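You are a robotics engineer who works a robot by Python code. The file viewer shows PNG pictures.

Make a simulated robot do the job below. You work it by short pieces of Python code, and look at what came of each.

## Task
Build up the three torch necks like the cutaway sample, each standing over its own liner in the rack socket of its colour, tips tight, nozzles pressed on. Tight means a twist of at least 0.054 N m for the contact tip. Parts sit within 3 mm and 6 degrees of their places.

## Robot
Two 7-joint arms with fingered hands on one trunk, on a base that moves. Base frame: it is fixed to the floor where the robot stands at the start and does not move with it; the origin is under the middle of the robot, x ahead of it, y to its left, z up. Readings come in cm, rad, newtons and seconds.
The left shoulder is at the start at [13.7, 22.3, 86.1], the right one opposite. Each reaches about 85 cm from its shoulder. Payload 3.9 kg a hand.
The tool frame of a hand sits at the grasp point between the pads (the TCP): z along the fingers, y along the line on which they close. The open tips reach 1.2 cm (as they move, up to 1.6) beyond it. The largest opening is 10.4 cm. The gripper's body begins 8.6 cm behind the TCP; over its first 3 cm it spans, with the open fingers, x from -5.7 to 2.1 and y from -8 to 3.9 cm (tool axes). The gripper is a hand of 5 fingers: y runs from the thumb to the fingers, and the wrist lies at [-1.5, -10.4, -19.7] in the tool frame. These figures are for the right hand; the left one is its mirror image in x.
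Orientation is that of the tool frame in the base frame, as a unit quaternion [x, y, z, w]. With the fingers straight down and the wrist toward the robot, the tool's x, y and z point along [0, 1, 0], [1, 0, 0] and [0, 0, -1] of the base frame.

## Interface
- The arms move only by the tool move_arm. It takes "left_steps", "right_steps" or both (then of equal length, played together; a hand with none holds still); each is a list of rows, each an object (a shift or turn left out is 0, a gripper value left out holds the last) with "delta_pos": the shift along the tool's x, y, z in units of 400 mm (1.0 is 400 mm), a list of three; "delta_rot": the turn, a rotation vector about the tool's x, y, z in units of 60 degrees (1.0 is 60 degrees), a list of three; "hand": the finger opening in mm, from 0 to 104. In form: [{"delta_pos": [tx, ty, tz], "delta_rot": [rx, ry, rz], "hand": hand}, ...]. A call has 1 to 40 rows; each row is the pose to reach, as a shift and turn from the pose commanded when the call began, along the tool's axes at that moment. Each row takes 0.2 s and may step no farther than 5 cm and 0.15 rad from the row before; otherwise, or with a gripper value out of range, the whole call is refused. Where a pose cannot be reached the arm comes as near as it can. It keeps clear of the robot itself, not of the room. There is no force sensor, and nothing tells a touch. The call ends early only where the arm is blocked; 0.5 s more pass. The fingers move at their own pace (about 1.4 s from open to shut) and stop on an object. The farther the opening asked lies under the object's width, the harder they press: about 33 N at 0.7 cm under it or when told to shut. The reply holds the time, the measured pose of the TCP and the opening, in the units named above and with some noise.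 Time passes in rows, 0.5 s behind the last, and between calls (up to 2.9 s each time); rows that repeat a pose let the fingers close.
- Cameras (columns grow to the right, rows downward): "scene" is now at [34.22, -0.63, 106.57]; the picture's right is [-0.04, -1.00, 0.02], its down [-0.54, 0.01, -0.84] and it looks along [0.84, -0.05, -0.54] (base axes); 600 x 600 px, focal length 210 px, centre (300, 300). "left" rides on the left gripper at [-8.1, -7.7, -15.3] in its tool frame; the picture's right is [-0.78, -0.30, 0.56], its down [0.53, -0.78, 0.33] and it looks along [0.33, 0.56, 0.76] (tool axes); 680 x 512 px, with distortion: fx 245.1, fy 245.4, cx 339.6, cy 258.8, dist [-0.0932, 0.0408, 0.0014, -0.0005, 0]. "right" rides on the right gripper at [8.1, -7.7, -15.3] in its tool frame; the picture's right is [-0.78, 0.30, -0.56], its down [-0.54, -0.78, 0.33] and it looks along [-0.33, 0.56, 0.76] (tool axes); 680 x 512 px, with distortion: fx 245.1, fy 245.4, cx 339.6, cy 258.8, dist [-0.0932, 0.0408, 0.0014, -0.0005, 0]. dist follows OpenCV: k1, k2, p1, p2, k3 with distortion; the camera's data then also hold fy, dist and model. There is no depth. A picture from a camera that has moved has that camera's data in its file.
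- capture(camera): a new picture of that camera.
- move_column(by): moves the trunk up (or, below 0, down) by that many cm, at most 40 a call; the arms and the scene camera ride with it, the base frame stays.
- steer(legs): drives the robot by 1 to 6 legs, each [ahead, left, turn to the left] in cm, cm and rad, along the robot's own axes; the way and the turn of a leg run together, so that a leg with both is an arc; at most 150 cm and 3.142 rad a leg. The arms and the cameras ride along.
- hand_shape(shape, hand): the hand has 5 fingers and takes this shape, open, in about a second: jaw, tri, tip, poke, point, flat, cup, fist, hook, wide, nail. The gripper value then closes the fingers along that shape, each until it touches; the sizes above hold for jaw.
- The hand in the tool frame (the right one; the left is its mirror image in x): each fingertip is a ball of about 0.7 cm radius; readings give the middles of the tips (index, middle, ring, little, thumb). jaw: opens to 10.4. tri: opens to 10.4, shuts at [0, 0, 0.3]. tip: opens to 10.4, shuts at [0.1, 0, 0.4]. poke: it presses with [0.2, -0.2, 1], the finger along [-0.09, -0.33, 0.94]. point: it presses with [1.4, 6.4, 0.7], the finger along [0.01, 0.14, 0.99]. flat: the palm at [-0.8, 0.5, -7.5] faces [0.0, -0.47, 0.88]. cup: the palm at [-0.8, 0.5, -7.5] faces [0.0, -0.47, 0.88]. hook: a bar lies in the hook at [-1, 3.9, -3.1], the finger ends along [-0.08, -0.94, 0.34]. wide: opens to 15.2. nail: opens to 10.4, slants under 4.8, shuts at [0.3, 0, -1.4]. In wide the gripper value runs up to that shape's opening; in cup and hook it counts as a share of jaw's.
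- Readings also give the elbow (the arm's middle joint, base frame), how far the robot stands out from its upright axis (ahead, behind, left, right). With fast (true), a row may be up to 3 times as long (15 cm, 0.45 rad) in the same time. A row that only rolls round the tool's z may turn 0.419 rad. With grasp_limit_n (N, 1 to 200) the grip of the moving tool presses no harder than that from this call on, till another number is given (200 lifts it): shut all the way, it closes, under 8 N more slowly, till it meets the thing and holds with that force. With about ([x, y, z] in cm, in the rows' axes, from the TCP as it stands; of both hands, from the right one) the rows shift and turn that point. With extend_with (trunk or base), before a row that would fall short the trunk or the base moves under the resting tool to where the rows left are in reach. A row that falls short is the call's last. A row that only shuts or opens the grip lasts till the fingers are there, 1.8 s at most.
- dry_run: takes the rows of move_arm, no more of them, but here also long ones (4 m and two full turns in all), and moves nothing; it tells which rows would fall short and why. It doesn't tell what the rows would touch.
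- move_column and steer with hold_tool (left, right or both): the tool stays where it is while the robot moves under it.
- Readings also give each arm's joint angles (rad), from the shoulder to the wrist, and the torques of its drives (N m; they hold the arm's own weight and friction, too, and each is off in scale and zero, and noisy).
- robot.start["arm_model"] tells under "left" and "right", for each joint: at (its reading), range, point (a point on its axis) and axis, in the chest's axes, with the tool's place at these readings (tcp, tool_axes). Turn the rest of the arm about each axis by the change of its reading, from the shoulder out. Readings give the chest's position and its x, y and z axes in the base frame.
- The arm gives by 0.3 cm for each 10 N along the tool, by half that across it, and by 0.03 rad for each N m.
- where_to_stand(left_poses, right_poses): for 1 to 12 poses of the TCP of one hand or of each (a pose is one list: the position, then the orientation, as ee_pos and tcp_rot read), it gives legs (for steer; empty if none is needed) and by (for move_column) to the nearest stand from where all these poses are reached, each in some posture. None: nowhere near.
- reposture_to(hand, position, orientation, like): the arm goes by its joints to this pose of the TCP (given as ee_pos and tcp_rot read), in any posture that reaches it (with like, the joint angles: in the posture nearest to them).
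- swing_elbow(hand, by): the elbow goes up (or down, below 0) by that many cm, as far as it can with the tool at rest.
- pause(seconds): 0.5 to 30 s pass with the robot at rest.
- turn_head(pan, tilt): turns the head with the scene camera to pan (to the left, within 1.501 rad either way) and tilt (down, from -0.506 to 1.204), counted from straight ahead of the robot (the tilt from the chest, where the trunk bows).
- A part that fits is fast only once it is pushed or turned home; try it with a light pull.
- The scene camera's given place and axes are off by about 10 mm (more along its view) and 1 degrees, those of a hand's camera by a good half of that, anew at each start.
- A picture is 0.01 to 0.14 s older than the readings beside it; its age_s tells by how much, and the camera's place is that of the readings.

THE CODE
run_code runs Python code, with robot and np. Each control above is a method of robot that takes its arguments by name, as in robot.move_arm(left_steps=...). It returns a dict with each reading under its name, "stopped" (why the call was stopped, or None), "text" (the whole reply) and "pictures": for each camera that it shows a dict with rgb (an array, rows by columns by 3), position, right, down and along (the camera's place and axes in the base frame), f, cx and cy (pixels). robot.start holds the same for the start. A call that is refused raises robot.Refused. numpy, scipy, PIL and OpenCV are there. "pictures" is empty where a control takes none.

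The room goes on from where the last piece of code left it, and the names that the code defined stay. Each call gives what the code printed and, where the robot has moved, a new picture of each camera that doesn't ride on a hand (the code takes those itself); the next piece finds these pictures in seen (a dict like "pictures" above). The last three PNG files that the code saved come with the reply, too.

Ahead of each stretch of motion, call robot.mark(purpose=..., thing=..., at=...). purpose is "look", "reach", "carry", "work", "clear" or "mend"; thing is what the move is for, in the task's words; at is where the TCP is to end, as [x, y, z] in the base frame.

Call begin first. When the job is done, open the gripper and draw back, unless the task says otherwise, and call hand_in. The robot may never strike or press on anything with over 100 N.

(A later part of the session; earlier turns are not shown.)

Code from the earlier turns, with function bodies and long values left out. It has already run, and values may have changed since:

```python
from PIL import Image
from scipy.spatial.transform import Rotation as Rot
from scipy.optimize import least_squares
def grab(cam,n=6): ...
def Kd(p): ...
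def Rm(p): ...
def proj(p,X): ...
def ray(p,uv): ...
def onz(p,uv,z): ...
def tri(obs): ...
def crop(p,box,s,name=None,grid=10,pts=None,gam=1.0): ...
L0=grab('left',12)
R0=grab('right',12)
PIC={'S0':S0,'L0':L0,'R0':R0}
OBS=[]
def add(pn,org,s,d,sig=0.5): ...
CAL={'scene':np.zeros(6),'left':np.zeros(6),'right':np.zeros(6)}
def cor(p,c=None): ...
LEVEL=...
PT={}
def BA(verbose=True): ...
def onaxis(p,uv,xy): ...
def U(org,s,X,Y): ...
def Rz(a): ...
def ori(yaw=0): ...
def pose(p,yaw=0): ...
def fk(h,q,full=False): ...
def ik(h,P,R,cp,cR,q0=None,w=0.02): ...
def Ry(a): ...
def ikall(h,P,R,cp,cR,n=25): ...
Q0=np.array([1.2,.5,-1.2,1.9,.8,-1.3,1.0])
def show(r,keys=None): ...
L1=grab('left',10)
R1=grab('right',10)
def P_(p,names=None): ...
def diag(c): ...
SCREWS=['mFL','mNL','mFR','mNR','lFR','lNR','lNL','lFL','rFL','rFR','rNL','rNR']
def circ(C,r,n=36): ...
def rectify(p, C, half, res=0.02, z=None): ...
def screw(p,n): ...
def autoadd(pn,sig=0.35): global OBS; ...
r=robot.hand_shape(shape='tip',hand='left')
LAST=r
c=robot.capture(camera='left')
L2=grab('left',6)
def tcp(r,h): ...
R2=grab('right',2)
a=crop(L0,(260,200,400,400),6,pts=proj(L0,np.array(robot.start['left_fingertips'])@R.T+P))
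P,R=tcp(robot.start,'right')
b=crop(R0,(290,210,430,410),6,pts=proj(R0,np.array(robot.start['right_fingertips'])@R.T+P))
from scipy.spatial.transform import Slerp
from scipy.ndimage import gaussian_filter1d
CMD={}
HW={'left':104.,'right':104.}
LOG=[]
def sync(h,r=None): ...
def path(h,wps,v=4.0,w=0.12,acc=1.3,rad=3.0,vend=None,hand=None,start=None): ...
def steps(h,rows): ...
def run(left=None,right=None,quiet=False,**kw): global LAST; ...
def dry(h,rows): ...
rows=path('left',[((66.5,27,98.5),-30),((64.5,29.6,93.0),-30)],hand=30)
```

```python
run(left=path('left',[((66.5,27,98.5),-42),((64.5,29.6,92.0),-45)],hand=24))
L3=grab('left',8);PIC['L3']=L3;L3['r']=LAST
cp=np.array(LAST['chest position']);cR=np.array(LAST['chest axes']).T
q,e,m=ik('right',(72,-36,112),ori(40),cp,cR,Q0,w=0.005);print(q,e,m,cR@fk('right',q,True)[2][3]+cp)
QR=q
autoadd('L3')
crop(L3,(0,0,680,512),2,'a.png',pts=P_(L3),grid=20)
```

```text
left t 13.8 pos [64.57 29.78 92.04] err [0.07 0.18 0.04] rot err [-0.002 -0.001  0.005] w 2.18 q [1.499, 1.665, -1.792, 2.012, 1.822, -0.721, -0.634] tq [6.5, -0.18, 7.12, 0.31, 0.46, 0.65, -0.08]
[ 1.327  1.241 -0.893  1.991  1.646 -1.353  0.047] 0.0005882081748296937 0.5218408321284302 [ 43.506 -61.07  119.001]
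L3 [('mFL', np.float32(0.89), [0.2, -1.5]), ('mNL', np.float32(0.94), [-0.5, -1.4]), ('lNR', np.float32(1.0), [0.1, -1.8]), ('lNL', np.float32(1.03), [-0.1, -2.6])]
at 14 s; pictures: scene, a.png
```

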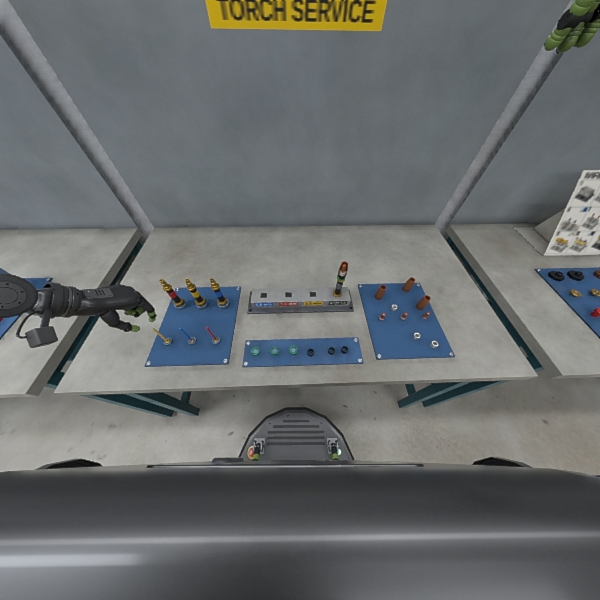

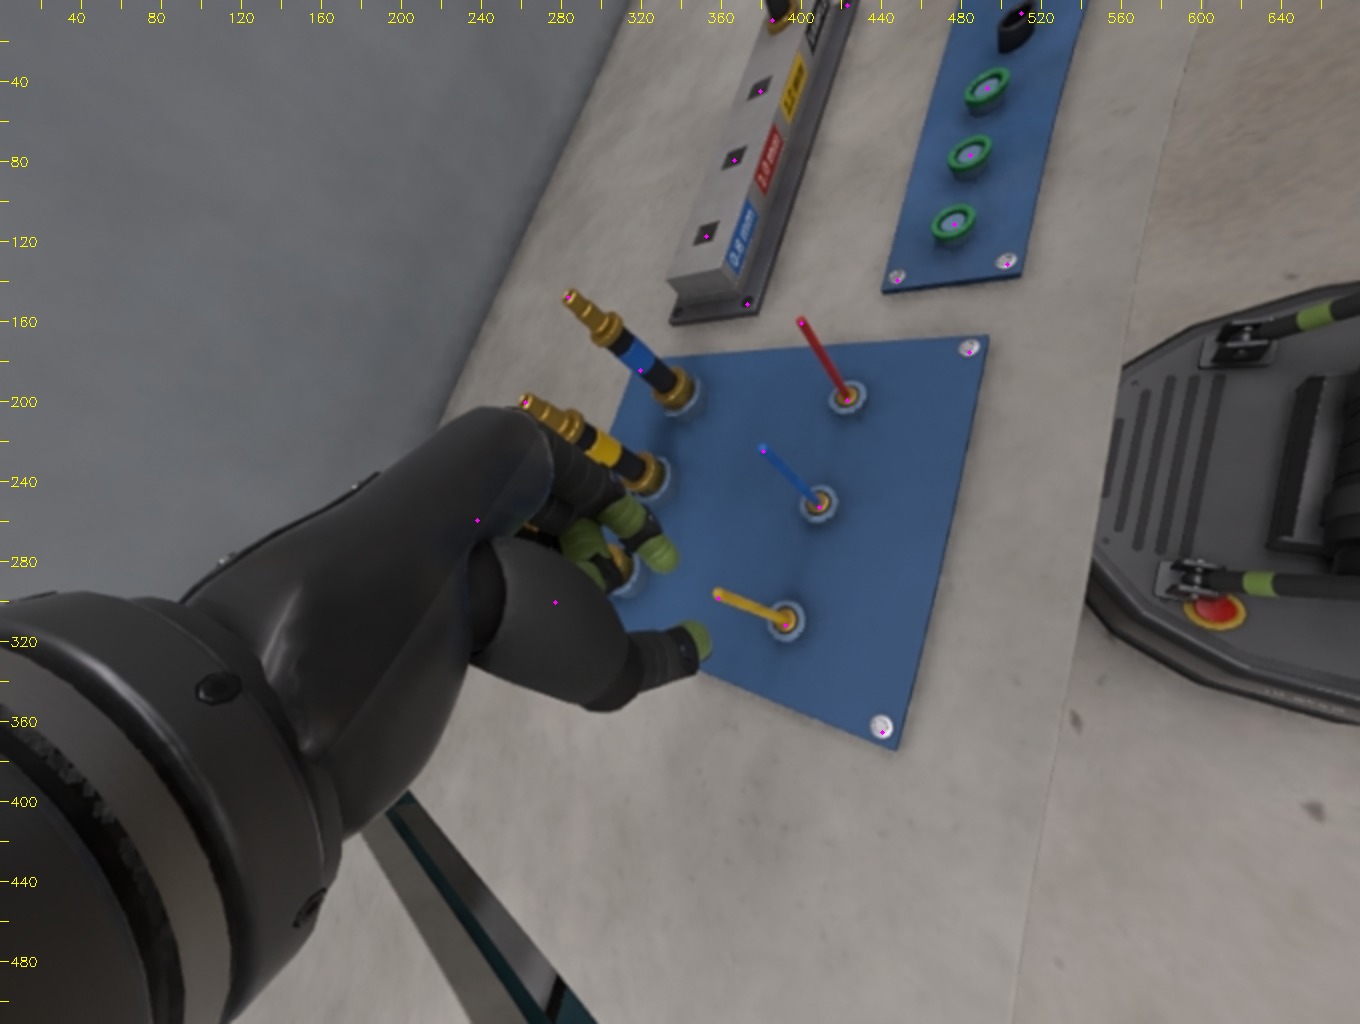

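```python
robot.mark(purpose='reach',thing='small parts on the right plate (ready pose, camera on the rack)',at=[76,-32,91])
r=robot.reposture_to(hand='right',position=[73,-35,108],orientation=Rot.from_matrix(ori(40)).as_quat().tolist(),like=[1.3,.9,-1.0,2.0,1.3,-1.3,0.4]);LAST=r
show(r);CMD['right']=(np.array([73,-35,108.]),ori(40))
R3=grab('right',8);PIC['R3']=R3;R3['r']=LAST
autoadd('R3')
crop(R3,(0,0,680,512),2,'a.png',pts=P_(R3),grid=20)
```

```text
stopped: None t 17.3
  left_ee_pos [64.61, 29.77, 92.04]
  left_tcp_rot [0.923, 0.385, 0.0, 0.001]
  left_width 2.18
  left_joint angles [1.667, 1.669, -1.951, 2.011, 1.808, -0.735, -0.63]
  right_ee_pos [72.97, -35.08, 107.98]
  right_tcp_rot [0.424, 0.906, -0.001, 0.001]
  right_width 10.37
  right_joint angles [1.044, 1.164, -0.674, 2.025, 1.501, -1.367, 0.063]
  chest position [27.63, -8.47, 120.98]
  chest axes [[0.9998, 0.0034, -0.0174], [-0.0034, 1.0, -0.0004], [0.0174, 0.0005, 0.9998]]
  robot x, y, heading [30.07, -8.63, 0.006]
R3 [('mNL', np.float32(1.1), [-2.2, 0.4]), ('mFR', np.float32(1.14), [-1.4, 1.5]), ('mNR', np.float32(1.16), [-1.5, 1.5]), ('lNR', np.float32(1.05), [-3.2, 0.0]), ('rNL', np.float32(1.15), [-1.6, 1.7])]
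at 17 s; pictures: scene, a.png
```

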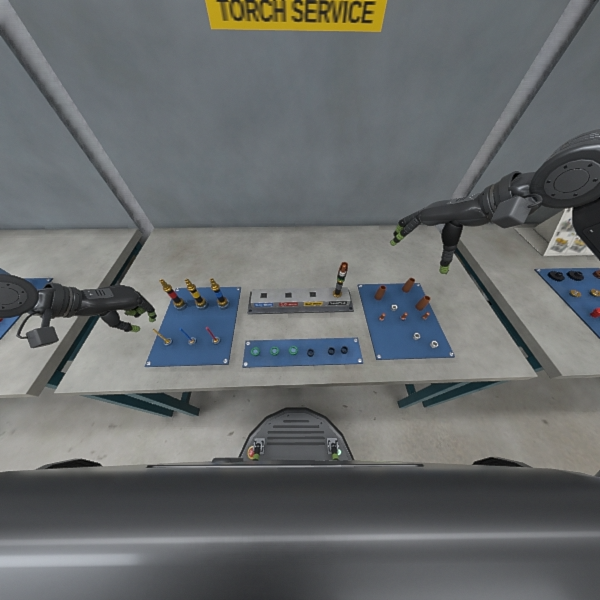

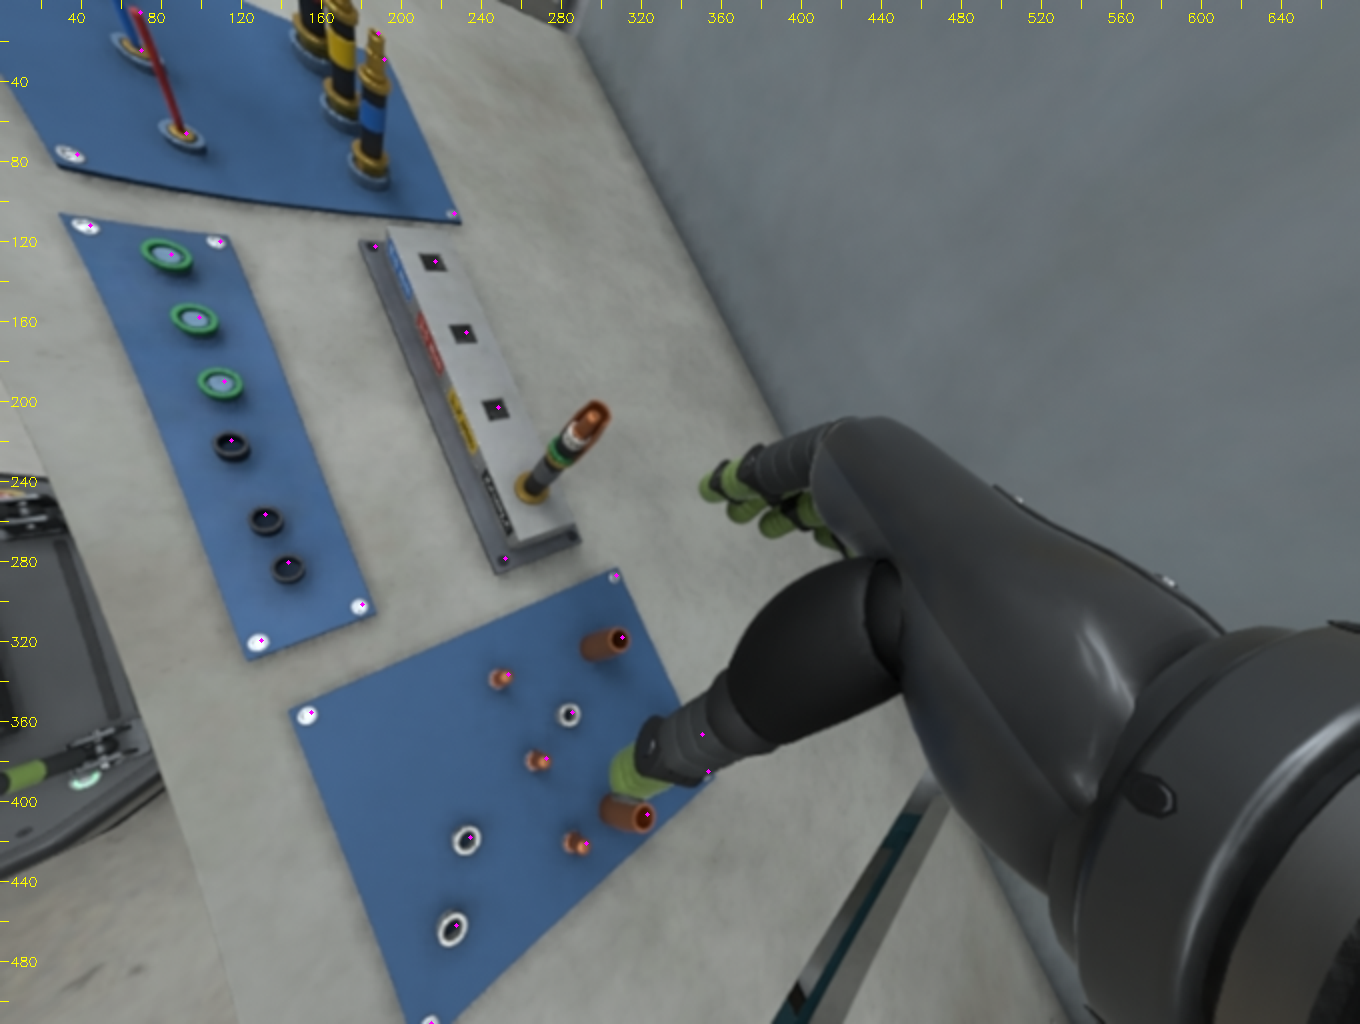

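```python
L4=grab('left',10);PIC['L4']=L4;L4['r']=LAST
crop(L4,(250,135,450,345),7,'a.png')
crop(R3,(190,100,340,480),4,'b.png')
crop(R3,(120,0,230,115),11,'c.png',gam=0.7)
```

```text
at 17 s; pictures: a.png, b.png, c.png
```

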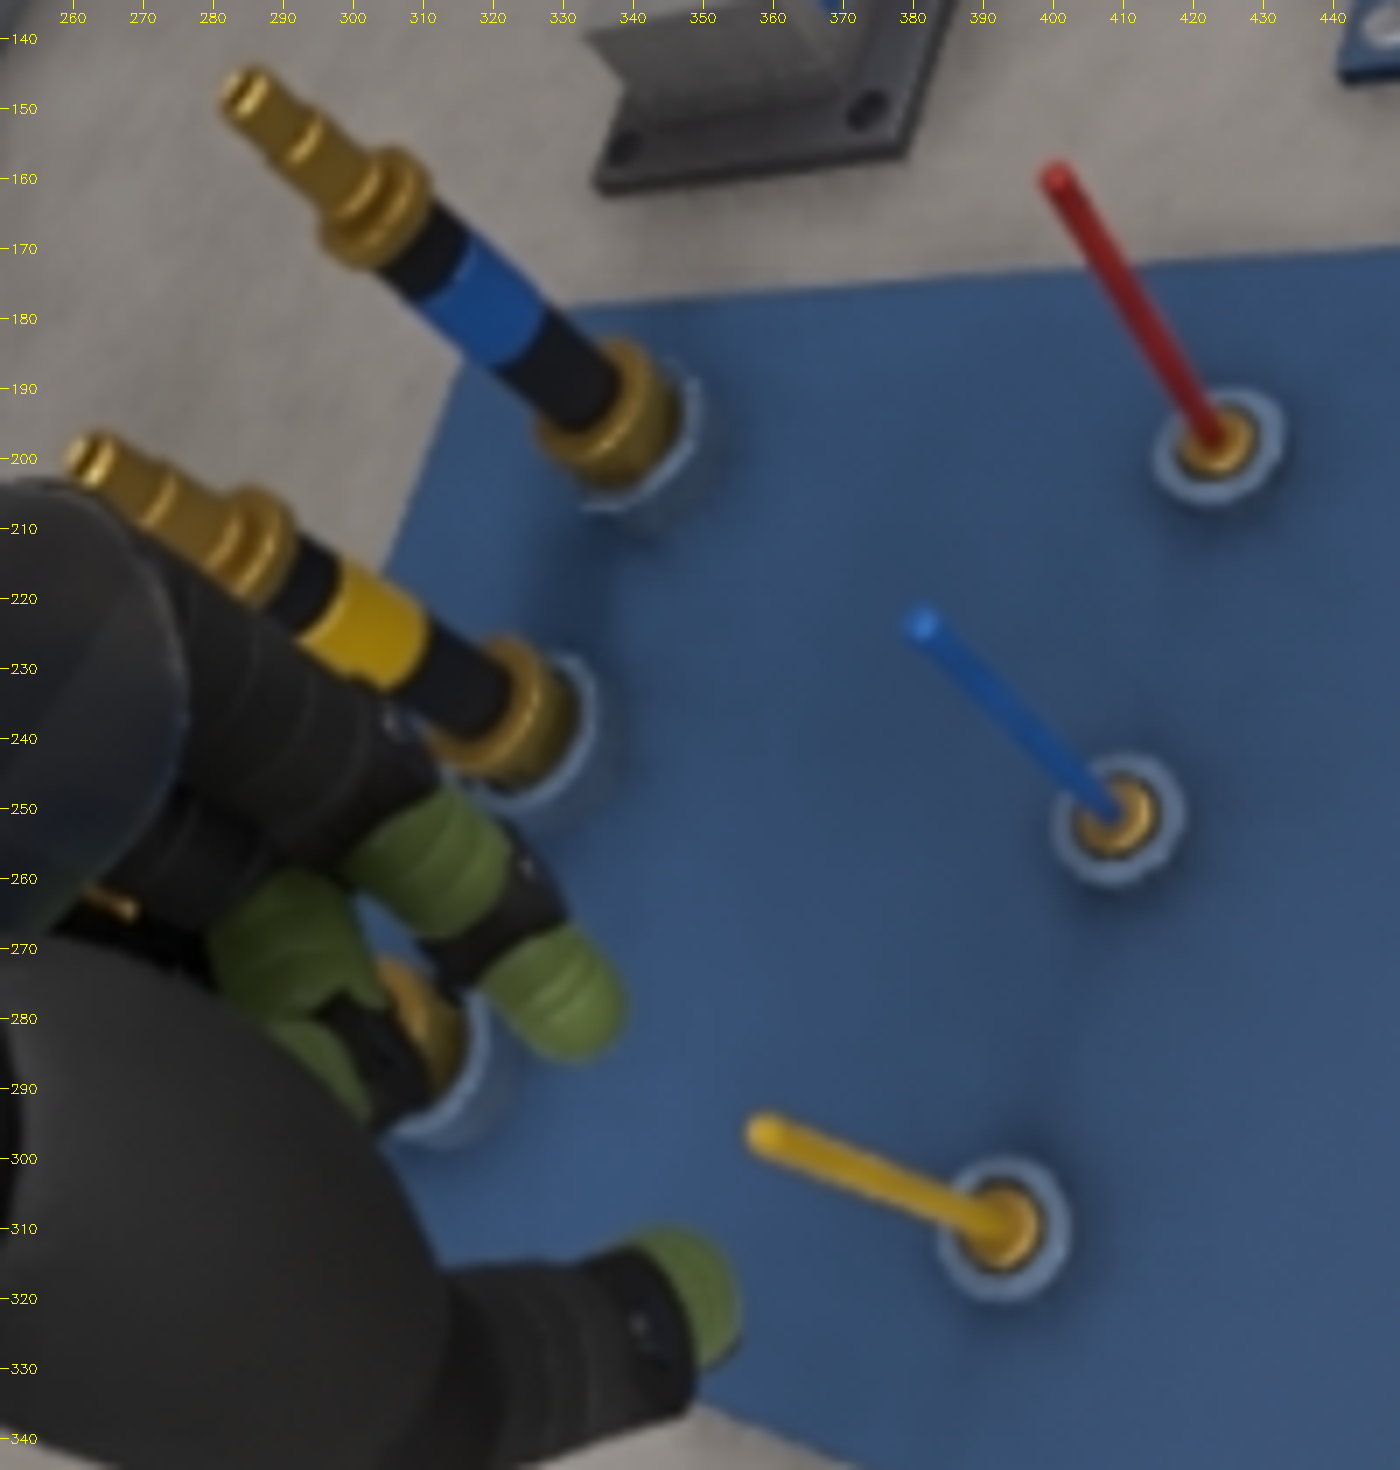

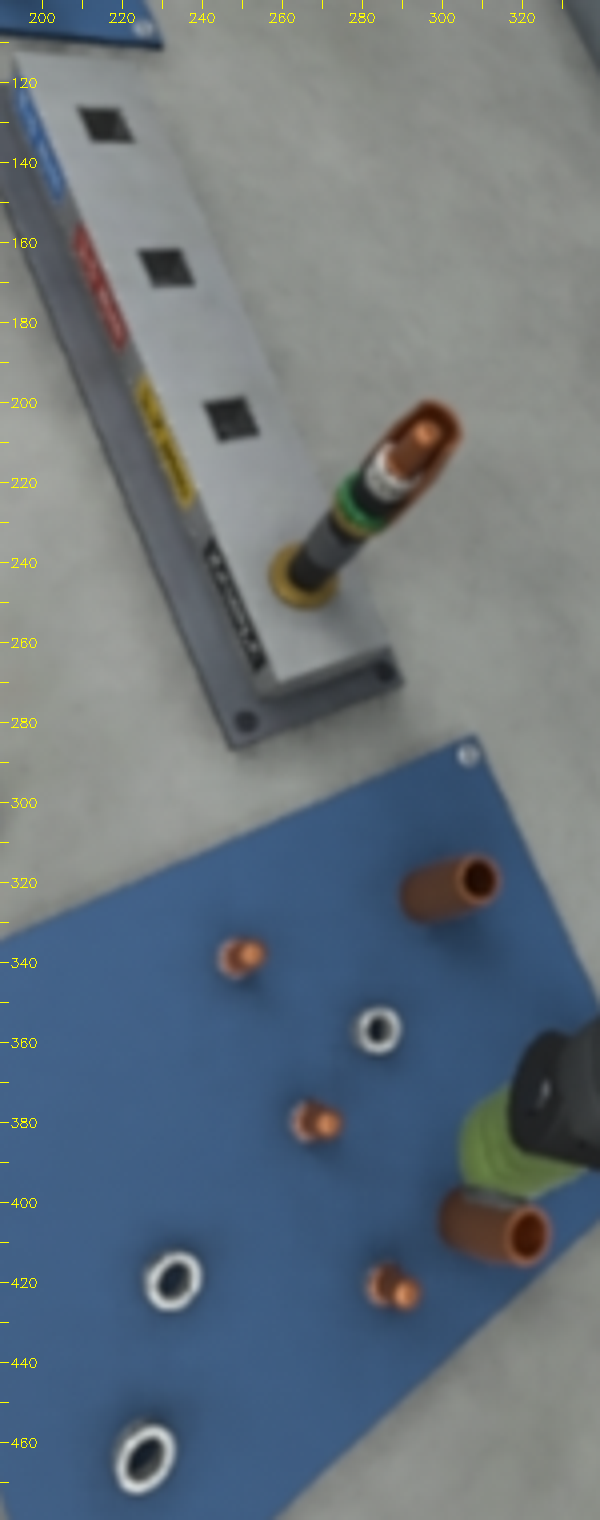

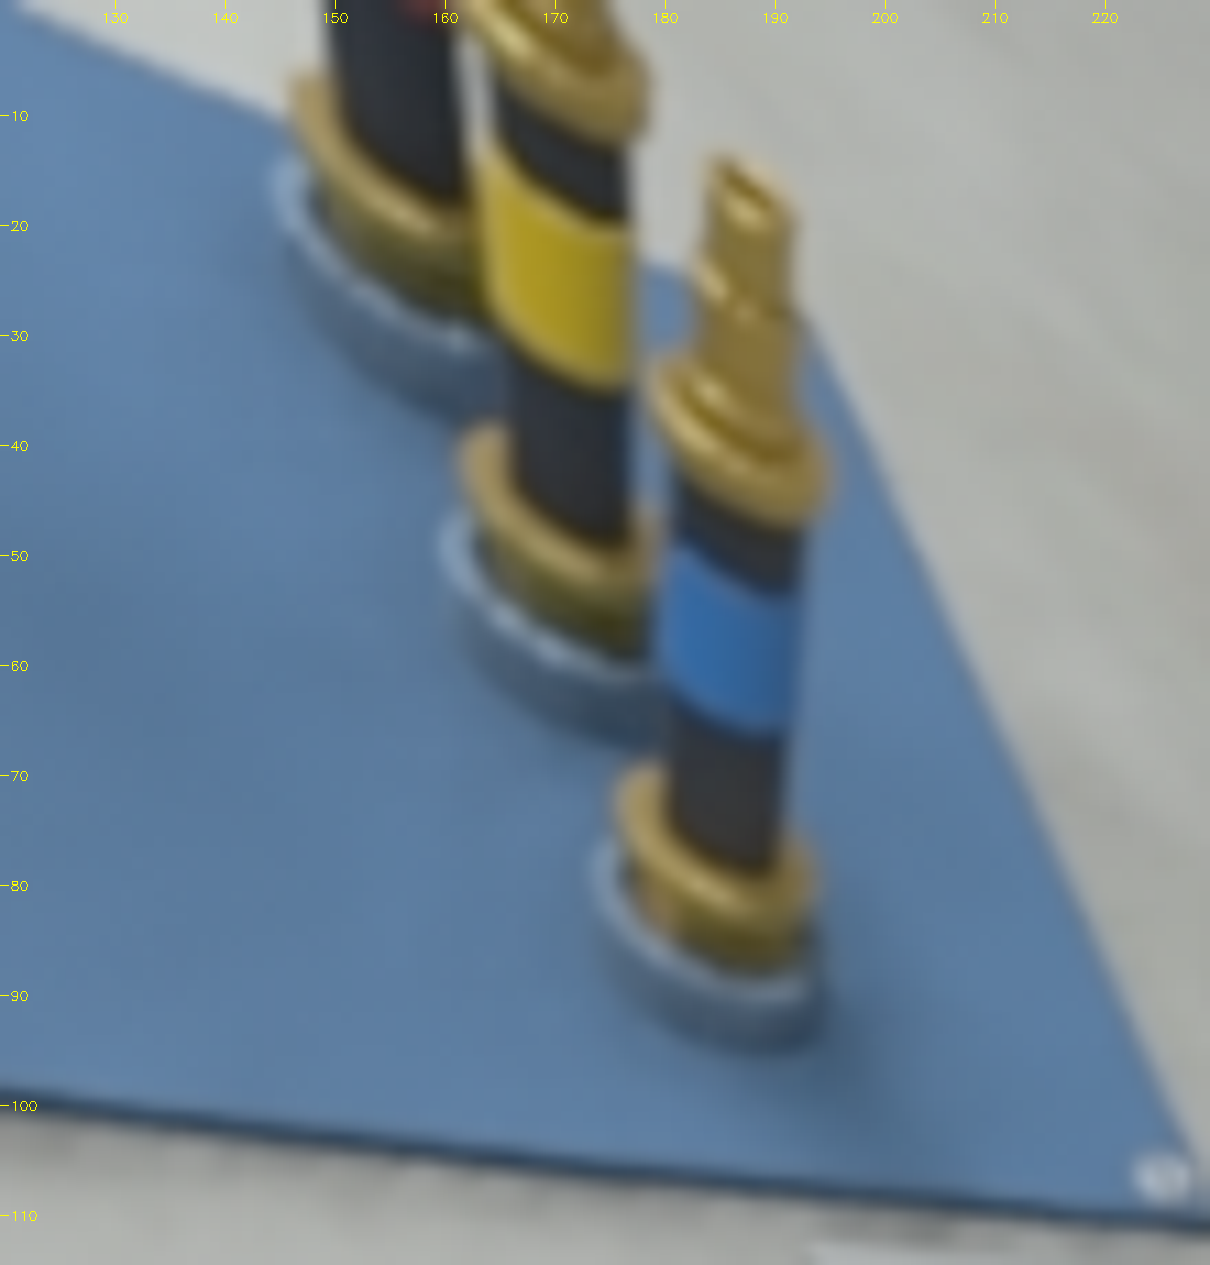

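```python
OBS[:]=[o for o in OBS if o[0]!='L3']
add('L4',(250,135),7,dict(ltR=(1056,178),ltB=(923,622),ltY=(764,1134),lbR=(1215,443),lbB=(1115,816),lbY=(1000,1227),ntB=(241,90),ntY=(85,455),kNL=(868,110)),0.35)
add('R3',(190,100),4,dict(sB=(105,125),sR=(166,268),sY=(231,419),kNR=(246,721),rFL=(468,754),n1=(479,879),n3=(527,1235),t1=(252,954),t2=(328,1125),t3=(406,1295),d1=(379,1031),d2=(174,1281),d3=(146,1460)),0.35)
add('R3',(120,0),11,dict(ntB=(752,190),lFR=(1163,1178)),0.5)
def socket(p,n):
    q=cor(p);C=PT[n].copy();d=(C-q['position'])@Rm(q).T
    if d[2]<3 or abs(d[0]/d[2])>1.4 or abs(d[1]/d[2])>1.05: return None
    for it in range(3):
        im,g=rectify(q,C,1.7,0.04);gr=im.mean(2);mx=np.maximum(*np.abs(np.meshgrid(g,g)))
        rim=gr[(mx>1.4)&(mx<1.6)];bg=np.median(rim);lo=np.median(gr[(mx<0.85)&(mx>0.5)])
        if np.percentile(rim,3)<0.8*bg or lo>0.65*bg:return None
        w=np.clip((bg*.9-gr)/(bg*.9-(lo+.15*bg)),0,1)*(mx<1.5)
        C[0]-=(w.sum(1)@g)/w.sum();C[1]-=(w.sum(0)@g)/w.sum()
    a=w.sum()*.04**2
    if not 3.7<a<5.2:return None
    return proj(q,C)[0],a
def autoadd(pn,sig=0.3):
    got=[]
    for n in SCREWS+['sB','sR','sY']:
        s=screw(PIC[pn],n) if n in SCREWS else socket(PIC[pn],n)
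        if s is not None:
            OBS[:]=[o for o in OBS if not(o[0]==pn and o[1]==n)];OBS.append((pn,n,s[0],sig));got.append((n,(s[0]-proj(cor(PIC[pn]),PT[n])[0]).round(1).tolist()))
    print(pn,got)
autoadd('L4');BA(False)
for pn in ('L0','R0','L1','R1','L4','R3'):autoadd(pn)
BA()
P,R=tcp(LAST,'left');print(LAST['left_fingertips'])
l4=cor(L4);print('cam in tool',R.T@(L4['position']-P),R.T@(l4['position']-P))
ft=np.array(LAST['left_fingertips'])[[0,4]]@R.T+P
print(proj(l4,ft),U((250,135),7,570,1005),U((250,135),7,668,1297))
```

```text
L4 [('mFL', [0.2, -1.4]), ('mNL', [-0.4, -1.4]), ('lNR', [0.2, -1.8]), ('lNL', [0.0, -2.6]), ('sB', [-0.0, -1.3]), ('sR', [-0.1, -1.2]), ('sY', [-0.3, -0.9])]
cost 51.8682768863883 188
L0 [('mNL', [0.1, 0.6]), ('mFR', [-0.1, 0.3]), ('mNR', [0.1, 0.2]), ('lNR', [0.2, 0.7]), ('sB', [0.0, 0.5]), ('sR', [-0.1, 0.5]), ('sY', [-0.1, 0.3])]
R0 [('mFL', [0.3, 0.3]), ('mNL', [0.3, -0.2]), ('mFR', [0.1, -0.0]), ('mNR', [-0.1, 0.0]), ('lNR', [0.2, -0.1]), ('rNL', [0.0, -0.2]), ('rNR', [-0.2, -0.1]), ('sB', [0.3, -0.2]), ('sR', [0.2, -0.2]), ('sY', [0.2, -0.2])]
L1 [('mFL', [-0.2, -0.3]), ('lFR', [0.0, -0.0]), ('sB', [-0.3, -0.0]), ('sR', [-0.4, 0.0]), ('sY', [-0.3, -0.0])]
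R1 [('mFR', [-0.1, 0.1]), ('mNR', [-0.1, 0.1]), ('lFR', [0.2, 0.0]), ('rFL', [0.4, 0.1]), ('rNL', [0.1, 0.1]), ('rNR', [0.3, -0.1]), ('sB', [0.3, 0.1]), ('sR', [0.2, 0.1]), ('sY', [0.2, 0.0])]
L4 [('mFL', [0.3, -0.1]), ('mNL', [0.2, -0.1]), ('lNR', [0.3, -0.1]), ('lNL', [0.0, 0.1]), ('sB', [0.1, -0.1]), ('sR', [0.0, -0.2]), ('sY', [-0.1, -0.1])]
R3 [('mFL', [-0.2, 0.4]), ('mNL', [0.3, 0.1]), ('mFR', [0.0, 0.2]), ('mNR', [0.2, -0.0]), ('lFR', [0.1, 0.4]), ('lNR', [0.0, 0.2]), ('rFL', [-0.0, 0.4]), ('rNL', [0.1, 0.1]), ('sB', [0.1, 0.4]), ('sR', [0.0, 0.2]), ('sY', [-0.0, 0.2])]
scene [ 0.672 -0.089  0.679  0.014  0.008 -0.007] [0.067 0.189 0.094 0.002 0.001 0.001]
left [ 0.1    0.158 -0.667 -0.016 -0.007  0.004] [0.098 0.068 0.121 0.001 0.001 0.001]
right [ 0.081 -0.026 -0.071  0.006 -0.003 -0.004] [0.098 0.082 0.124 0.001 0.001 0.001]
b1 [ 61.17 -12.57  82.64] [0.09 0.06 0.18] []
b2 [ 61.71 -18.51  82.64] [0.09 0.07 0.18] []
b3 [ 62.08 -22.28  82.64] [0.09 0.07 0.18] []
d1 [ 77.04 -40.74  82.19] [0.07 0.06 0.17] []
d2 [ 66.73 -44.89  82.19] [0.06 0.06 0.17] []
d3 [ 64.15 -49.32  82.2 ] [0.06 0.06 0.17] []
g1 [61.42  3.09 82.25] [0.05 0.04 0.16] []
g2 [61.61 -2.31 82.25] [0.05 0.04 0.16] []
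g3 [61.8  -7.71 82.25] [0.04 0.04 0.16] []
kNL [75.73  6.74 81.29] [0.04 0.04 0.16] []
kNR [ 77.01 -26.41  81.29] [0.04 0.05 0.16] []
lFL [84.41 33.71 81.08] [0.12 0.15 0.16] []
lFR [85.17 12.44 81.07] [0.04 0.05 0.16] []
lNL [58.14 32.61 81.08] [0.04 0.04 0.16] []
lNR [58.97 11.39 81.08] [0.03 0.03 0.15] [('L1', [0.5, 1.0])]
lbB [64.67 22.22 81.85] [0.04 0.04 0.16] []
lbR [64.97 15.25 81.87] [0.04 0.04 0.16] []
lbY [64.41 29.25 81.85] [0.04 0.04 0.16] []
ltB [64.69 22.2  89.31] [0.04 0.04 0.16] []
ltR [64.97 15.25 89.3 ] [0.04 0.04 0.16] []
ltY [64.43 29.24 89.31] [0.04 0.04 0.16] []
mFL [64.41  5.82 81.07] [0.03 0.03 0.15] []
mFR [ 65.63 -26.4   81.08] [0.04 0.04 0.16] []
mNL [58.19  5.55 81.08] [0.03 0.03 0.15] []
mNR [ 59.43 -26.66  81.09] [0.04 0.04 0.16] []
n1 [ 81.8  -36.6   86.46] [0.08 0.06 0.16] []
n2 [ 85.33 -47.15  86.46] [0.11 0.09 0.16] []
n3 [ 77.73 -49.63  86.46] [0.07 0.07 0.16] []
ntB [77.99 15.73 94.  ] [0.04 0.04 0.15] []
ntR [77.39 29.68 94.02] [0.08 0.1  0.16] []
ntY [77.7  22.7  94.03] [0.06 0.04 0.15] []
rFL [ 86.81 -31.34  81.07] [0.06 0.05 0.16] [('L0', [1.1, 0.3])]
rFR [ 87.59 -52.47  81.08] [0.11 0.11 0.16] []
rNL [ 60.66 -32.4   81.08] [0.05 0.05 0.16] []
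rNR [ 61.43 -53.58  81.09] [0.07 0.07 0.16] []
sB [79.51  2.3  84.58] [0.03 0.03 0.15] []
sR [79.81 -5.68 84.58] [0.04 0.03 0.15] []
sY [ 80.14 -13.67  84.58] [0.04 0.03 0.15] []
t1 [ 72.86 -35.51  84.18] [0.06 0.06 0.17] []
t2 [ 73.1  -42.5   84.18] [0.06 0.06 0.17] []
t3 [ 73.37 -49.51  84.18] [0.07 0.07 0.17] []
cost 57.93625200386801 189
[[0.02, 1.8, 0.37], [0.78, -0.4, -4.63], [2.56, -0.64, -5.54], [3.71, -0.88, -6.22], [-0.01, -1.98, 0.31]]
cam in tool [ -8.218  -7.861 -15.308] [ -8.432  -8.384 -15.71 ]
[[333.603 277.926]
 [347.569 318.377]] [330.929 278.071] [344.929 319.786]
at 17 s; pictures: none, as the robot has not moved
```

```python
def orth(M):u,s,vt=np.linalg.svd(M);return u@vt
MR={'left':orth(np.array([[-0.7757,-0.2956,0.5577],[0.5349,-0.7769,0.332],[0.335,0.556,0.7607]])),'right':orth(np.array([[-0.7757,0.2956,-0.5577],[-0.5349,-0.7769,0.332],[-0.335,0.556,0.7607]]))}
MP={'left':np.array([-8.1,-7.7,-15.27]),'right':np.array([8.1,-7.7,-15.27])}
def tc(p):
    h=p['cam'];R=Rm(p).T@MR[h];return p['position']-R@MP[h],R
def t2w(p,X):
    P,R=tc(p);return np.atleast_2d(X)@R.T+P
def w2t(p,X):
    P,R=tc(p);return (np.array(X)-P)@R
for p in (L4,R3):
    P,R=tc(p);P1,R1_=tcp(p['r'],p['cam']);print(P,P-P1,Rot.from_matrix(R@R1_.T).as_rotvec(),CMD[p['cam']][0])
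def ballpts(p,c,r=0.7,n=40):
    q=cor(p);v=c-q['position'];v/=np.linalg.norm(v);a=np.cross(v,[0,0,1]);a/=np.linalg.norm(a);b=np.cross(v,a);t=np.linspace(0,2*np.pi,n,endpoint=False)
    return proj(q,c+r*(np.outer(np.cos(t),a)+np.outer(np.sin(t),b)))
def tipsov(p,r,idx=(0,4)):
    return np.vstack([ballpts(p,c) for c in t2w(p,np.array(r[p['cam']+'_fingertips'])[list(idx)])])
a=crop(L4,(300,255,380,345),9,pts=tipsov(L4,LAST))
b=crop(L0,(290,215,370,305),9,pts=tipsov(L0,robot.start,(0,1,2)))
Image.fromarray(np.hstack([a,b])).save('a.png')
a=crop(R0,(335,220,415,280),9,pts=tipsov(R0,robot.start,(0,1,2)))
b=crop(R0,(290,350,370,410),9,pts=tipsov(R0,robot.start))
c=crop(L0,(310,345,390,405),9,pts=tipsov(L0,robot.start))
Image.fromarray(np.hstack([a,b,c])).save('b.png')
```

```text
[64.367 29.785 92.044] [-0.243  0.015  0.004] [ 0.001  0.003 -0.003] [64.5 29.6 92. ]
[ 73.094 -34.929 108.011] [0.124 0.151 0.031] [-0.002  0.001 -0.001] [ 73. -35. 108.]
at 17 s; pictures: a.png
```

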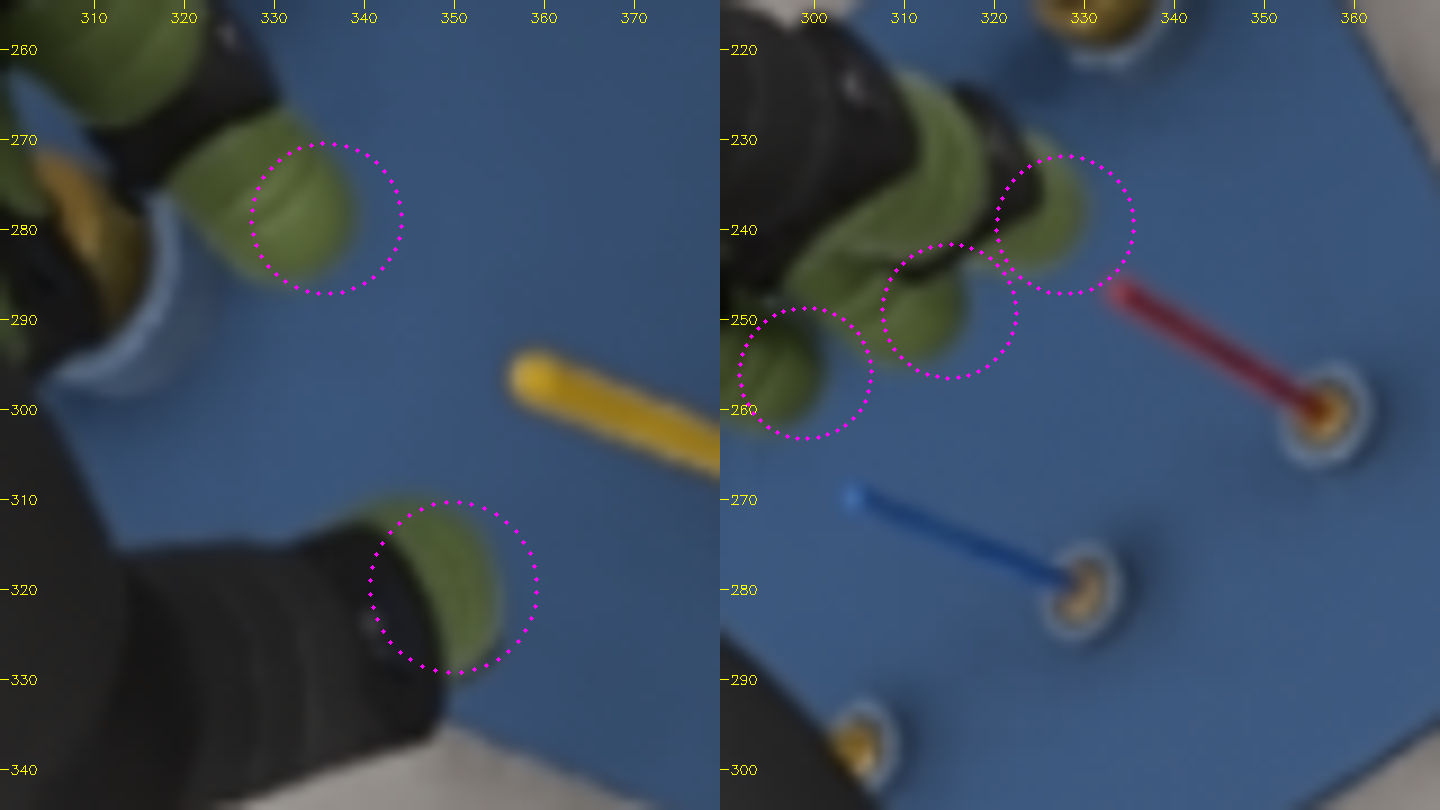

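```python
FT=[]  # (pic, tool point, uv, sig)
def addft(pn,r,d,sig=0.8):
    for i,uv in d.items():FT.append((pn,np.array(r[PIC[pn]['cam']+'_fingertips'][i]),np.array(uv,float),sig))
addft('L4',LAST,{0:(330.7,277.8),4:(345.3,319.6)})
addft('L0',robot.start,{0:(322.5,237.3),1:(309.8,247.7),2:(293.5,254.9)})
addft('R0',robot.start,{0:(356.6,243.2),1:(369.6,254.0),2:(386.5,261.0)})
def BA(verbose=True,useft=True):
    names=sorted({o[1] for o in OBS})
    for n in names:
        if n not in PT:
            ob=[(cor(PIC[o[0]]),o[2]) for o in OBS if o[1]==n];PT[n]=tri(ob)[0]
    cams=['scene','left','right'];idx={n:i for i,n in enumerate(names)}
    pics=sorted({o[0] for o in OBS})
    grp={pn:(np.array([idx[o[1]] for o in OBS if o[0]==pn]),np.array([o[2] for o in OBS if o[0]==pn]),np.array([o[3] for o in OBS if o[0]==pn])) for pn in pics}
    ft=[(PIC[pn],t2w(PIC[pn],X),uv,sg) for pn,X,uv,sg in FT] if useft else []
    x0=np.concatenate([CAL[c] for c in cams]+[PT[n] for n in names])
    pri={'scene':np.array([.6,.6,1.0,.012,.012,.012]),'left':np.array([.35,.35,.55,.007,.007,.007])};pri['right']=pri['left']
    def f(x):
        C={c:x[6*i:6*i+6] for i,c in enumerate(cams)};P=x[18:].reshape(-1,3);r=[]
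        for pn in pics:
            ii,uv,sg=grp[pn];p=PIC[pn]
            r.append(((proj(cor(p,C[p['cam']]),P[ii])-uv)/sg[:,None]).ravel())
        for p,X,uv,sg in ft:r.append((proj(cor(p,C[p['cam']]),X)[0]-uv)/sg)
        for c in cams:r.append(C[c]/pri[c])
        for g in LEVEL:
            z=np.array([P[idx[n],2] for n in g if n in idx])
            if len(z)>1:r.append((z-z.mean())/0.03)
        return np.concatenate(r)
    s=least_squares(f,x0,loss='soft_l1',f_scale=2)
    for i,c in enumerate(cams):CAL[c]=s.x[6*i:6*i+6]
    for n in names:PT[n]=s.x[18:].reshape(-1,3)[idx[n]]
    cov=np.linalg.pinv(s.jac.T@s.jac);sd=np.sqrt(np.diag(cov))
    for i,c in enumerate(cams):print(c,CAL[c],sd[6*i:6*i+6])
    if verbose:
        print({n:PT[n].round(2).tolist() for n in names})
        print('ft res',[(proj(cor(p),X)[0]-uv).round(1).tolist() for p,X,uv,sg in ft])
    print('cost',s.cost,len(OBS))
BA()
S4=grab('scene',8)
P,R=tc(L4)
crop(S4,(110,285,190,355),12,'a.png',pts=list(proj(cor(S4),t2w(L4,np.array(LAST['left_fingertips'])[[0,4]])))+P_(S4))
crop(S4,(375,205,475,285),10,'b.png',pts=list(proj(cor(S4),t2w(R3,np.array(LAST['right_fingertips']))))+P_(S4))
```

```text
scene [ 0.66   0.636  1.025  0.02   0.009 -0.006] [0.065 0.078 0.055 0.001 0.001 0.001]
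left [ 0.472  0.319 -0.201 -0.017 -0.008  0.004] [0.04  0.035 0.056 0.001 0.001 0.001]
right [-0.29   0.167  0.384  0.005 -0.002 -0.004] [0.042 0.049 0.068 0.001 0.001 0.   ]
{'b1': [61.17, -12.58, 82.01], 'b2': [61.72, -18.51, 82.01], 'b3': [62.08, -22.28, 82.01], 'd1': [77.02, -40.74, 81.58], 'd2': [66.72, -44.88, 81.58], 'd3': [64.13, -49.31, 81.59], 'g1': [61.42, 3.07, 81.63], 'g2': [61.61, -2.32, 81.63], 'g3': [61.8, -7.72, 81.63], 'kNL': [75.74, 6.73, 80.67], 'kNR': [77.01, -26.41, 80.68], 'lFL': [84.43, 33.77, 80.46], 'lFR': [85.18, 12.42, 80.45], 'lNL': [58.13, 32.58, 80.45], 'lNR': [58.97, 11.38, 80.46], 'lbB': [64.67, 22.2, 81.24], 'lbR': [64.96, 15.22, 81.25], 'lbY': [64.4, 29.22, 81.24], 'ltB': [64.68, 22.17, 88.69], 'ltR': [64.96, 15.23, 88.68], 'ltY': [64.42, 29.21, 88.69], 'mFL': [64.41, 5.81, 80.45], 'mFR': [65.62, -26.4, 80.46], 'mNL': [58.18, 5.54, 80.46], 'mNR': [59.42, -26.65, 80.47], 'n1': [81.76, -36.6, 85.91], 'n2': [85.29, -47.16, 85.91], 'n3': [77.69, -49.61, 85.91], 'ntB': [77.98, 15.7, 93.39], 'ntR': [77.39, 29.69, 93.41], 'ntY': [77.69, 22.68, 93.42], 'rFL': [86.81, -31.35, 80.45], 'rFR': [87.6, -52.52, 80.46], 'rNL': [60.65, -32.4, 80.46], 'rNR': [61.42, -53.58, 80.46], 'sB': [79.51, 2.29, 83.96], 'sR': [79.81, -5.7, 83.96], 'sY': [80.14, -13.68, 83.96], 't1': [72.84, -35.52, 83.59], 't2': [73.09, -42.5, 83.59], 't3': [73.34, -49.5, 83.59]}
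ft res [[0.5, -0.6], [-0.2, -0.6], [1.0, -0.1], [0.7, -0.6], [0.8, -0.8], [-0.7, -0.1], [-0.8, -1.3], [0.3, 1.2]]
cost 73.55299952638612 189
at 17 s; pictures: a.png, b.png
```

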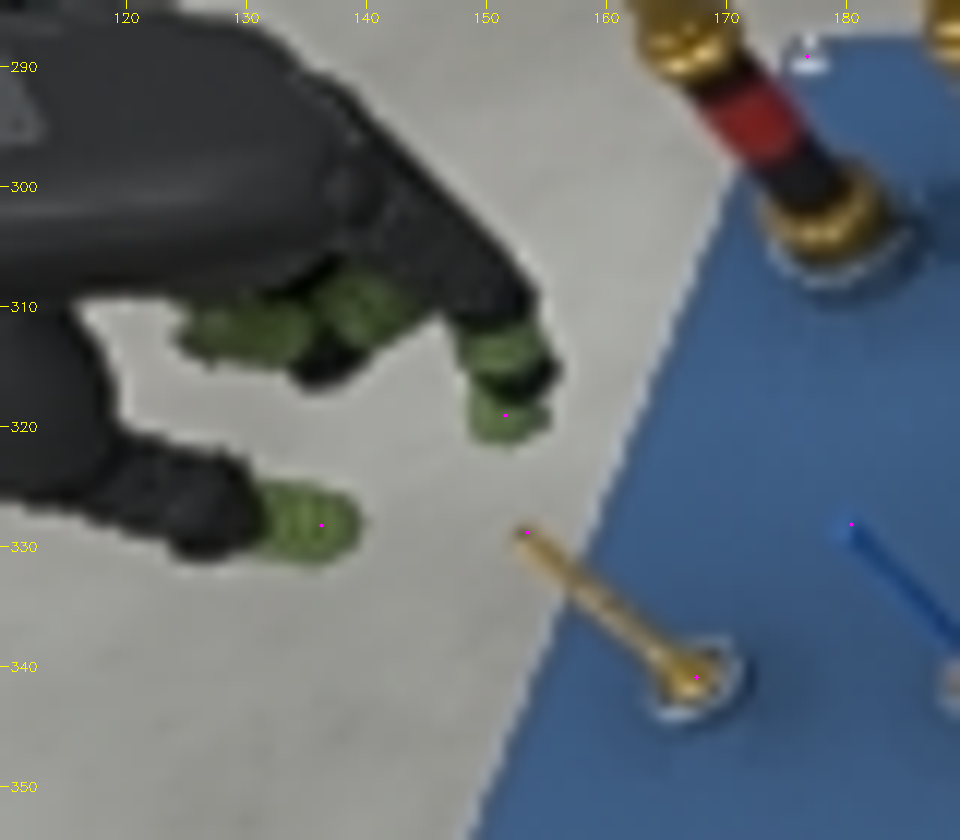

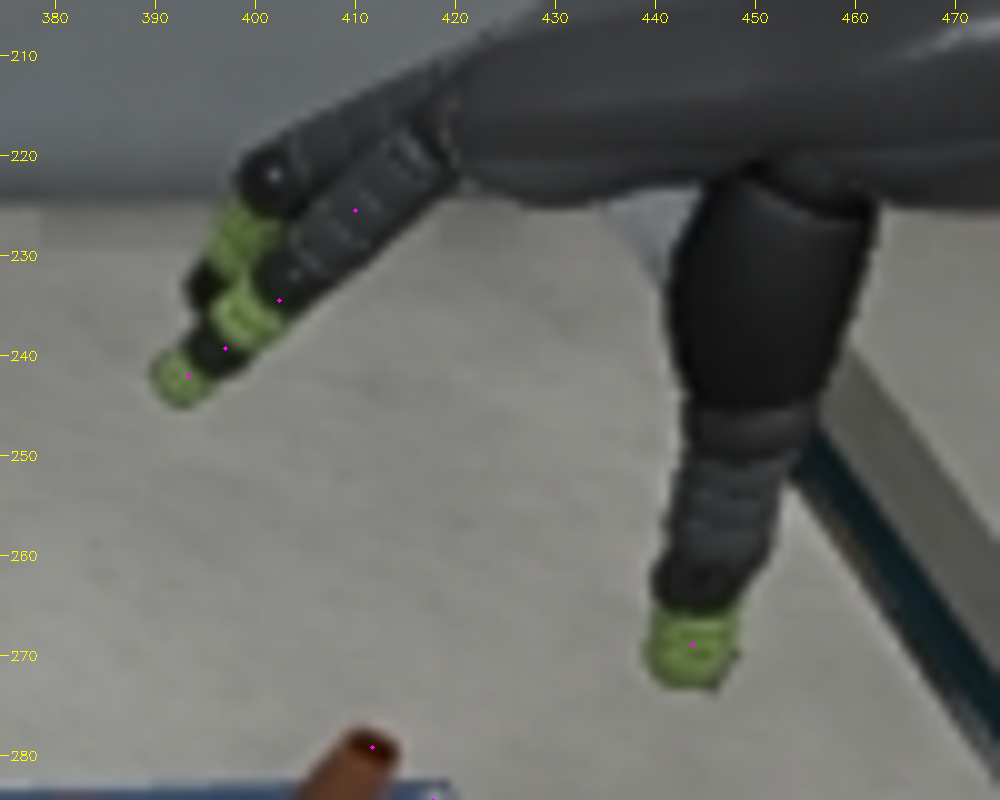

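```python
OFF={}
NP=[10]
def look(h,n=6):
    p=grab(h,n);p['r']=LAST;NP[0]+=1;p['name']=h[0].upper()+str(NP[0])
    if h!='scene':
        P,R=tc(p);OFF[h]=P-CMD[h][0]
        print(p['name'],'TCPc',P.round(2),'off',OFF[h].round(2),'rot',np.degrees(Rot.from_matrix(R@CMD[h][1].T).as_rotvec()).round(2))
    return p
def aim(h,X): return np.array(X,float)-OFF[h]
_=look('left',1);_=look('right',1)
tgt=np.array([64.41,29.21,87.0])-ori(-45)@np.array([-0.05,-0.03,0])
robot.mark(purpose='reach',thing='yellow liner',at=tgt.tolist())
run(left=path('left',[(aim('left',tgt+[0,0,3]),None),(aim('left',tgt),None)],v=1.6,acc=.8,rad=1.5),
    right=None)
p=look('left');print(LAST['left_fingertips'])
print('liner in tool',w2t(p,PT['lbY']),w2t(p,PT['ltY']))
crop(p,(290,245,400,345),10,'a.png',pts=list(tipsov(p,LAST))+P_(p))
```

```text
L11 TCPc [64.37 29.79 92.04] off [-0.13  0.19  0.04] rot [-0.04  0.13  0.12]
R12 TCPc [ 73.09 -34.93 108.01] off [0.09 0.07 0.01] rot [-0.25  0.03 -0.19]
left t 19.2 pos [64.64 29.39 87.2 ] err [0.04 0.35 0.24] rot err [-0.001  0.002  0.005] w 2.18 q [1.569, 1.595, -2.026, 1.96, 1.808, -0.564, -0.675] tq [7.15, -0.41, 6.68, 0.64, 0.4, 0.67, -0.08]
L13 TCPc [64.59 29.13 87.08] off [-0.01  0.09  0.12] rot [-0.12 -0.    0.15]
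[[0.02, 1.8, 0.37], [0.78, -0.4, -4.63], [2.56, -0.64, -5.54], [3.71, -0.88, -6.22], [-0.01, -1.98, 0.31]]
liner in tool [-0.062 -0.206  5.843] [-0.063 -0.179 -1.611]
at 19 s; pictures: scene, a.png
```

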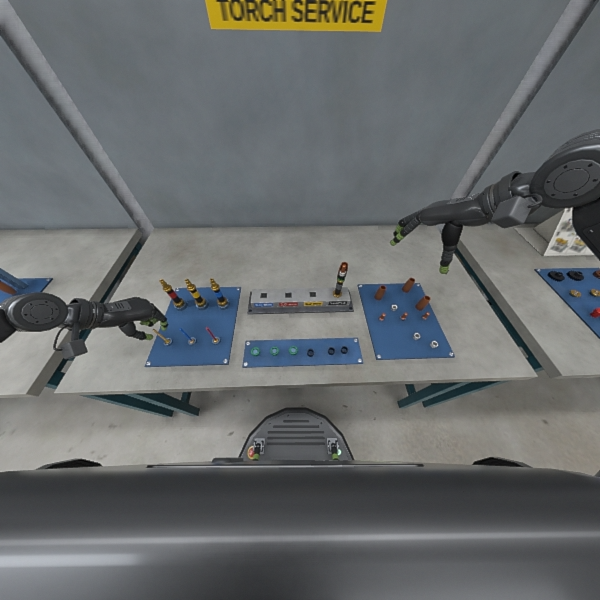

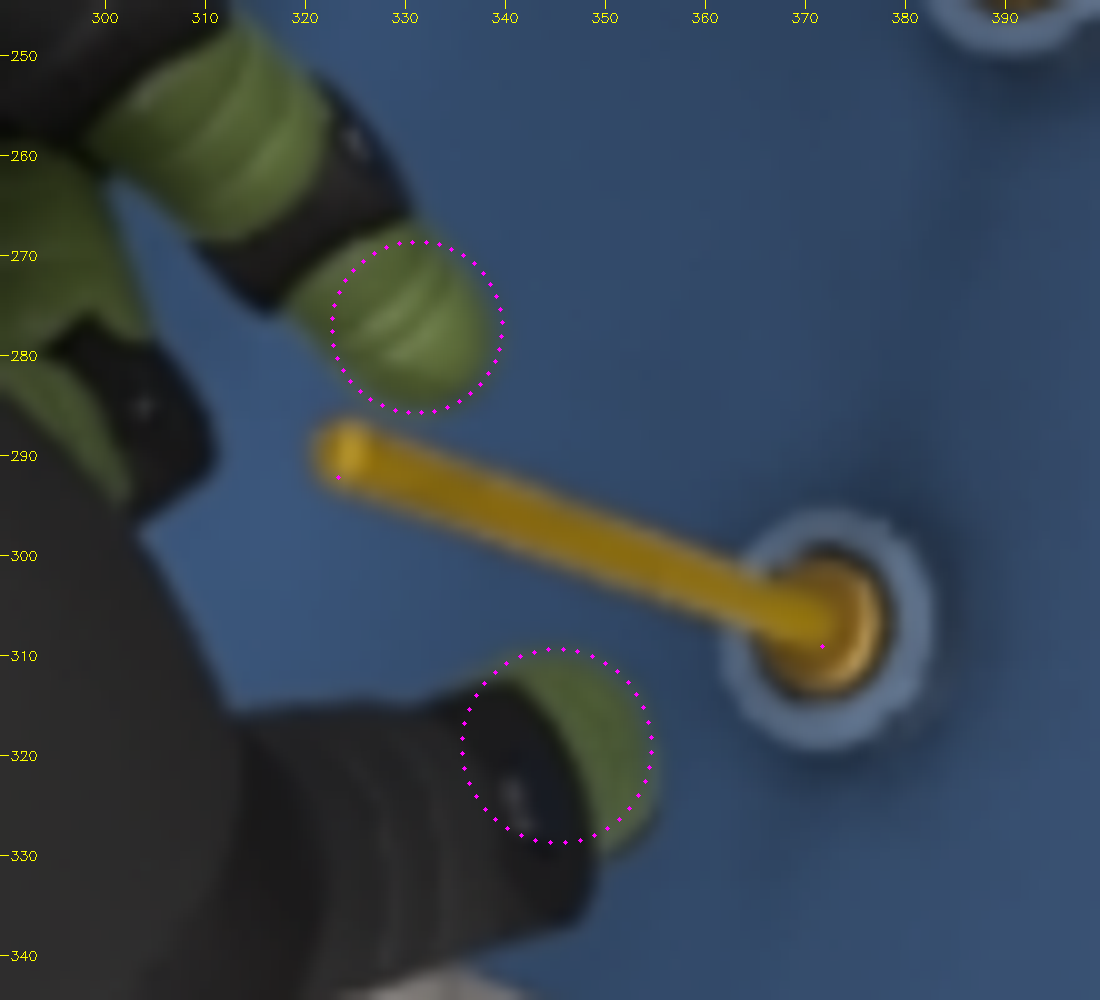

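```python
def fixpose(p,extra=None,verbose=True,sp=0.15,sr=0.003):
    """refine the reported pose of p from landmarks seen in it (in place)"""
    for it in range(2):
        ob=[]
        for n in SCREWS+['sB','sR','sY']:
            if n in USED: continue
            s=screw(p,n) if n in SCREWS else socket(p,n)
            if s is not None:ob.append((n,s[0]))
        for n,uv in (extra or {}).items():ob.append((n,np.array(uv)))
        if not ob:print('no landmarks');return
        if 'raw' not in p:p['raw']={k:np.array(p[k]) for k in('position','right','down','along')}
        base=dict(p);base.update(p['raw']);h=p['cam']
        piv=tc(base)[0] if h!='scene' else base['position']
        X=np.array([PT[n] for n,_ in ob]);uv=np.array([u for _,u in ob])
        def mv(x):
            q=dict(base);R=Rot.from_rotvec(x[3:]).as_matrix();q['position']=R@(base['position']-piv)+piv+x[:3]
            q['right'],q['down'],q['along']=Rm(base)@R.T;return q
        s=least_squares(lambda x:np.r_[((proj(cor(mv(x)),X)-uv)/.3).ravel(),x[:3]/sp,x[3:]/sr],np.zeros(6),loss='soft_l1',f_scale=2)
        p.update({k:mv(s.x)[k] for k in('position','right','down','along')})
    sd=np.sqrt(np.diag(np.linalg.inv(s.jac.T@s.jac)))
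    if verbose:print('  fix',s.x[:3].round(2),np.degrees(s.x[3:]).round(2),'sd',sd[:3].round(2),[n for n,_ in ob],'res',np.abs(s.fun[:-6]*.3).max().round(2))
    if h!='scene':
        P,R=tc(p);OFF[h]=P-CMD[h][0]
        if verbose:print('  TCP',P.round(2),'off',OFF[h].round(2),'rot',np.degrees(Rot.from_matrix(R@CMD[h][1].T).as_rotvec()).round(2))
USED=set()
pold=p
p=look('left');fixpose(p)
print('liner in tool',w2t(p,PT['lbY']),w2t(p,PT['ltY']))
crop(p,(290,245,400,345),10,'a.png',pts=list(tipsov(p,LAST))+P_(p))
```

```text
L14 TCPc [64.59 29.13 87.08] off [-0.01  0.09  0.12] rot [-0.12 -0.    0.15]
  fix [-0.09  0.18 -0.01] [0.02 0.08 0.05] sd [0.03 0.03 0.05] ['mFL', 'mNL', 'lNR', 'lNL', 'sB', 'sR'] res 0.15
  TCP [64.5  29.31 87.07] off [-0.1   0.27  0.12] rot [-0.1   0.08  0.19]
liner in tool [-0.118 -0.006  5.838] [-0.124  0.011 -1.616]
at 19 s; pictures: a.png
```

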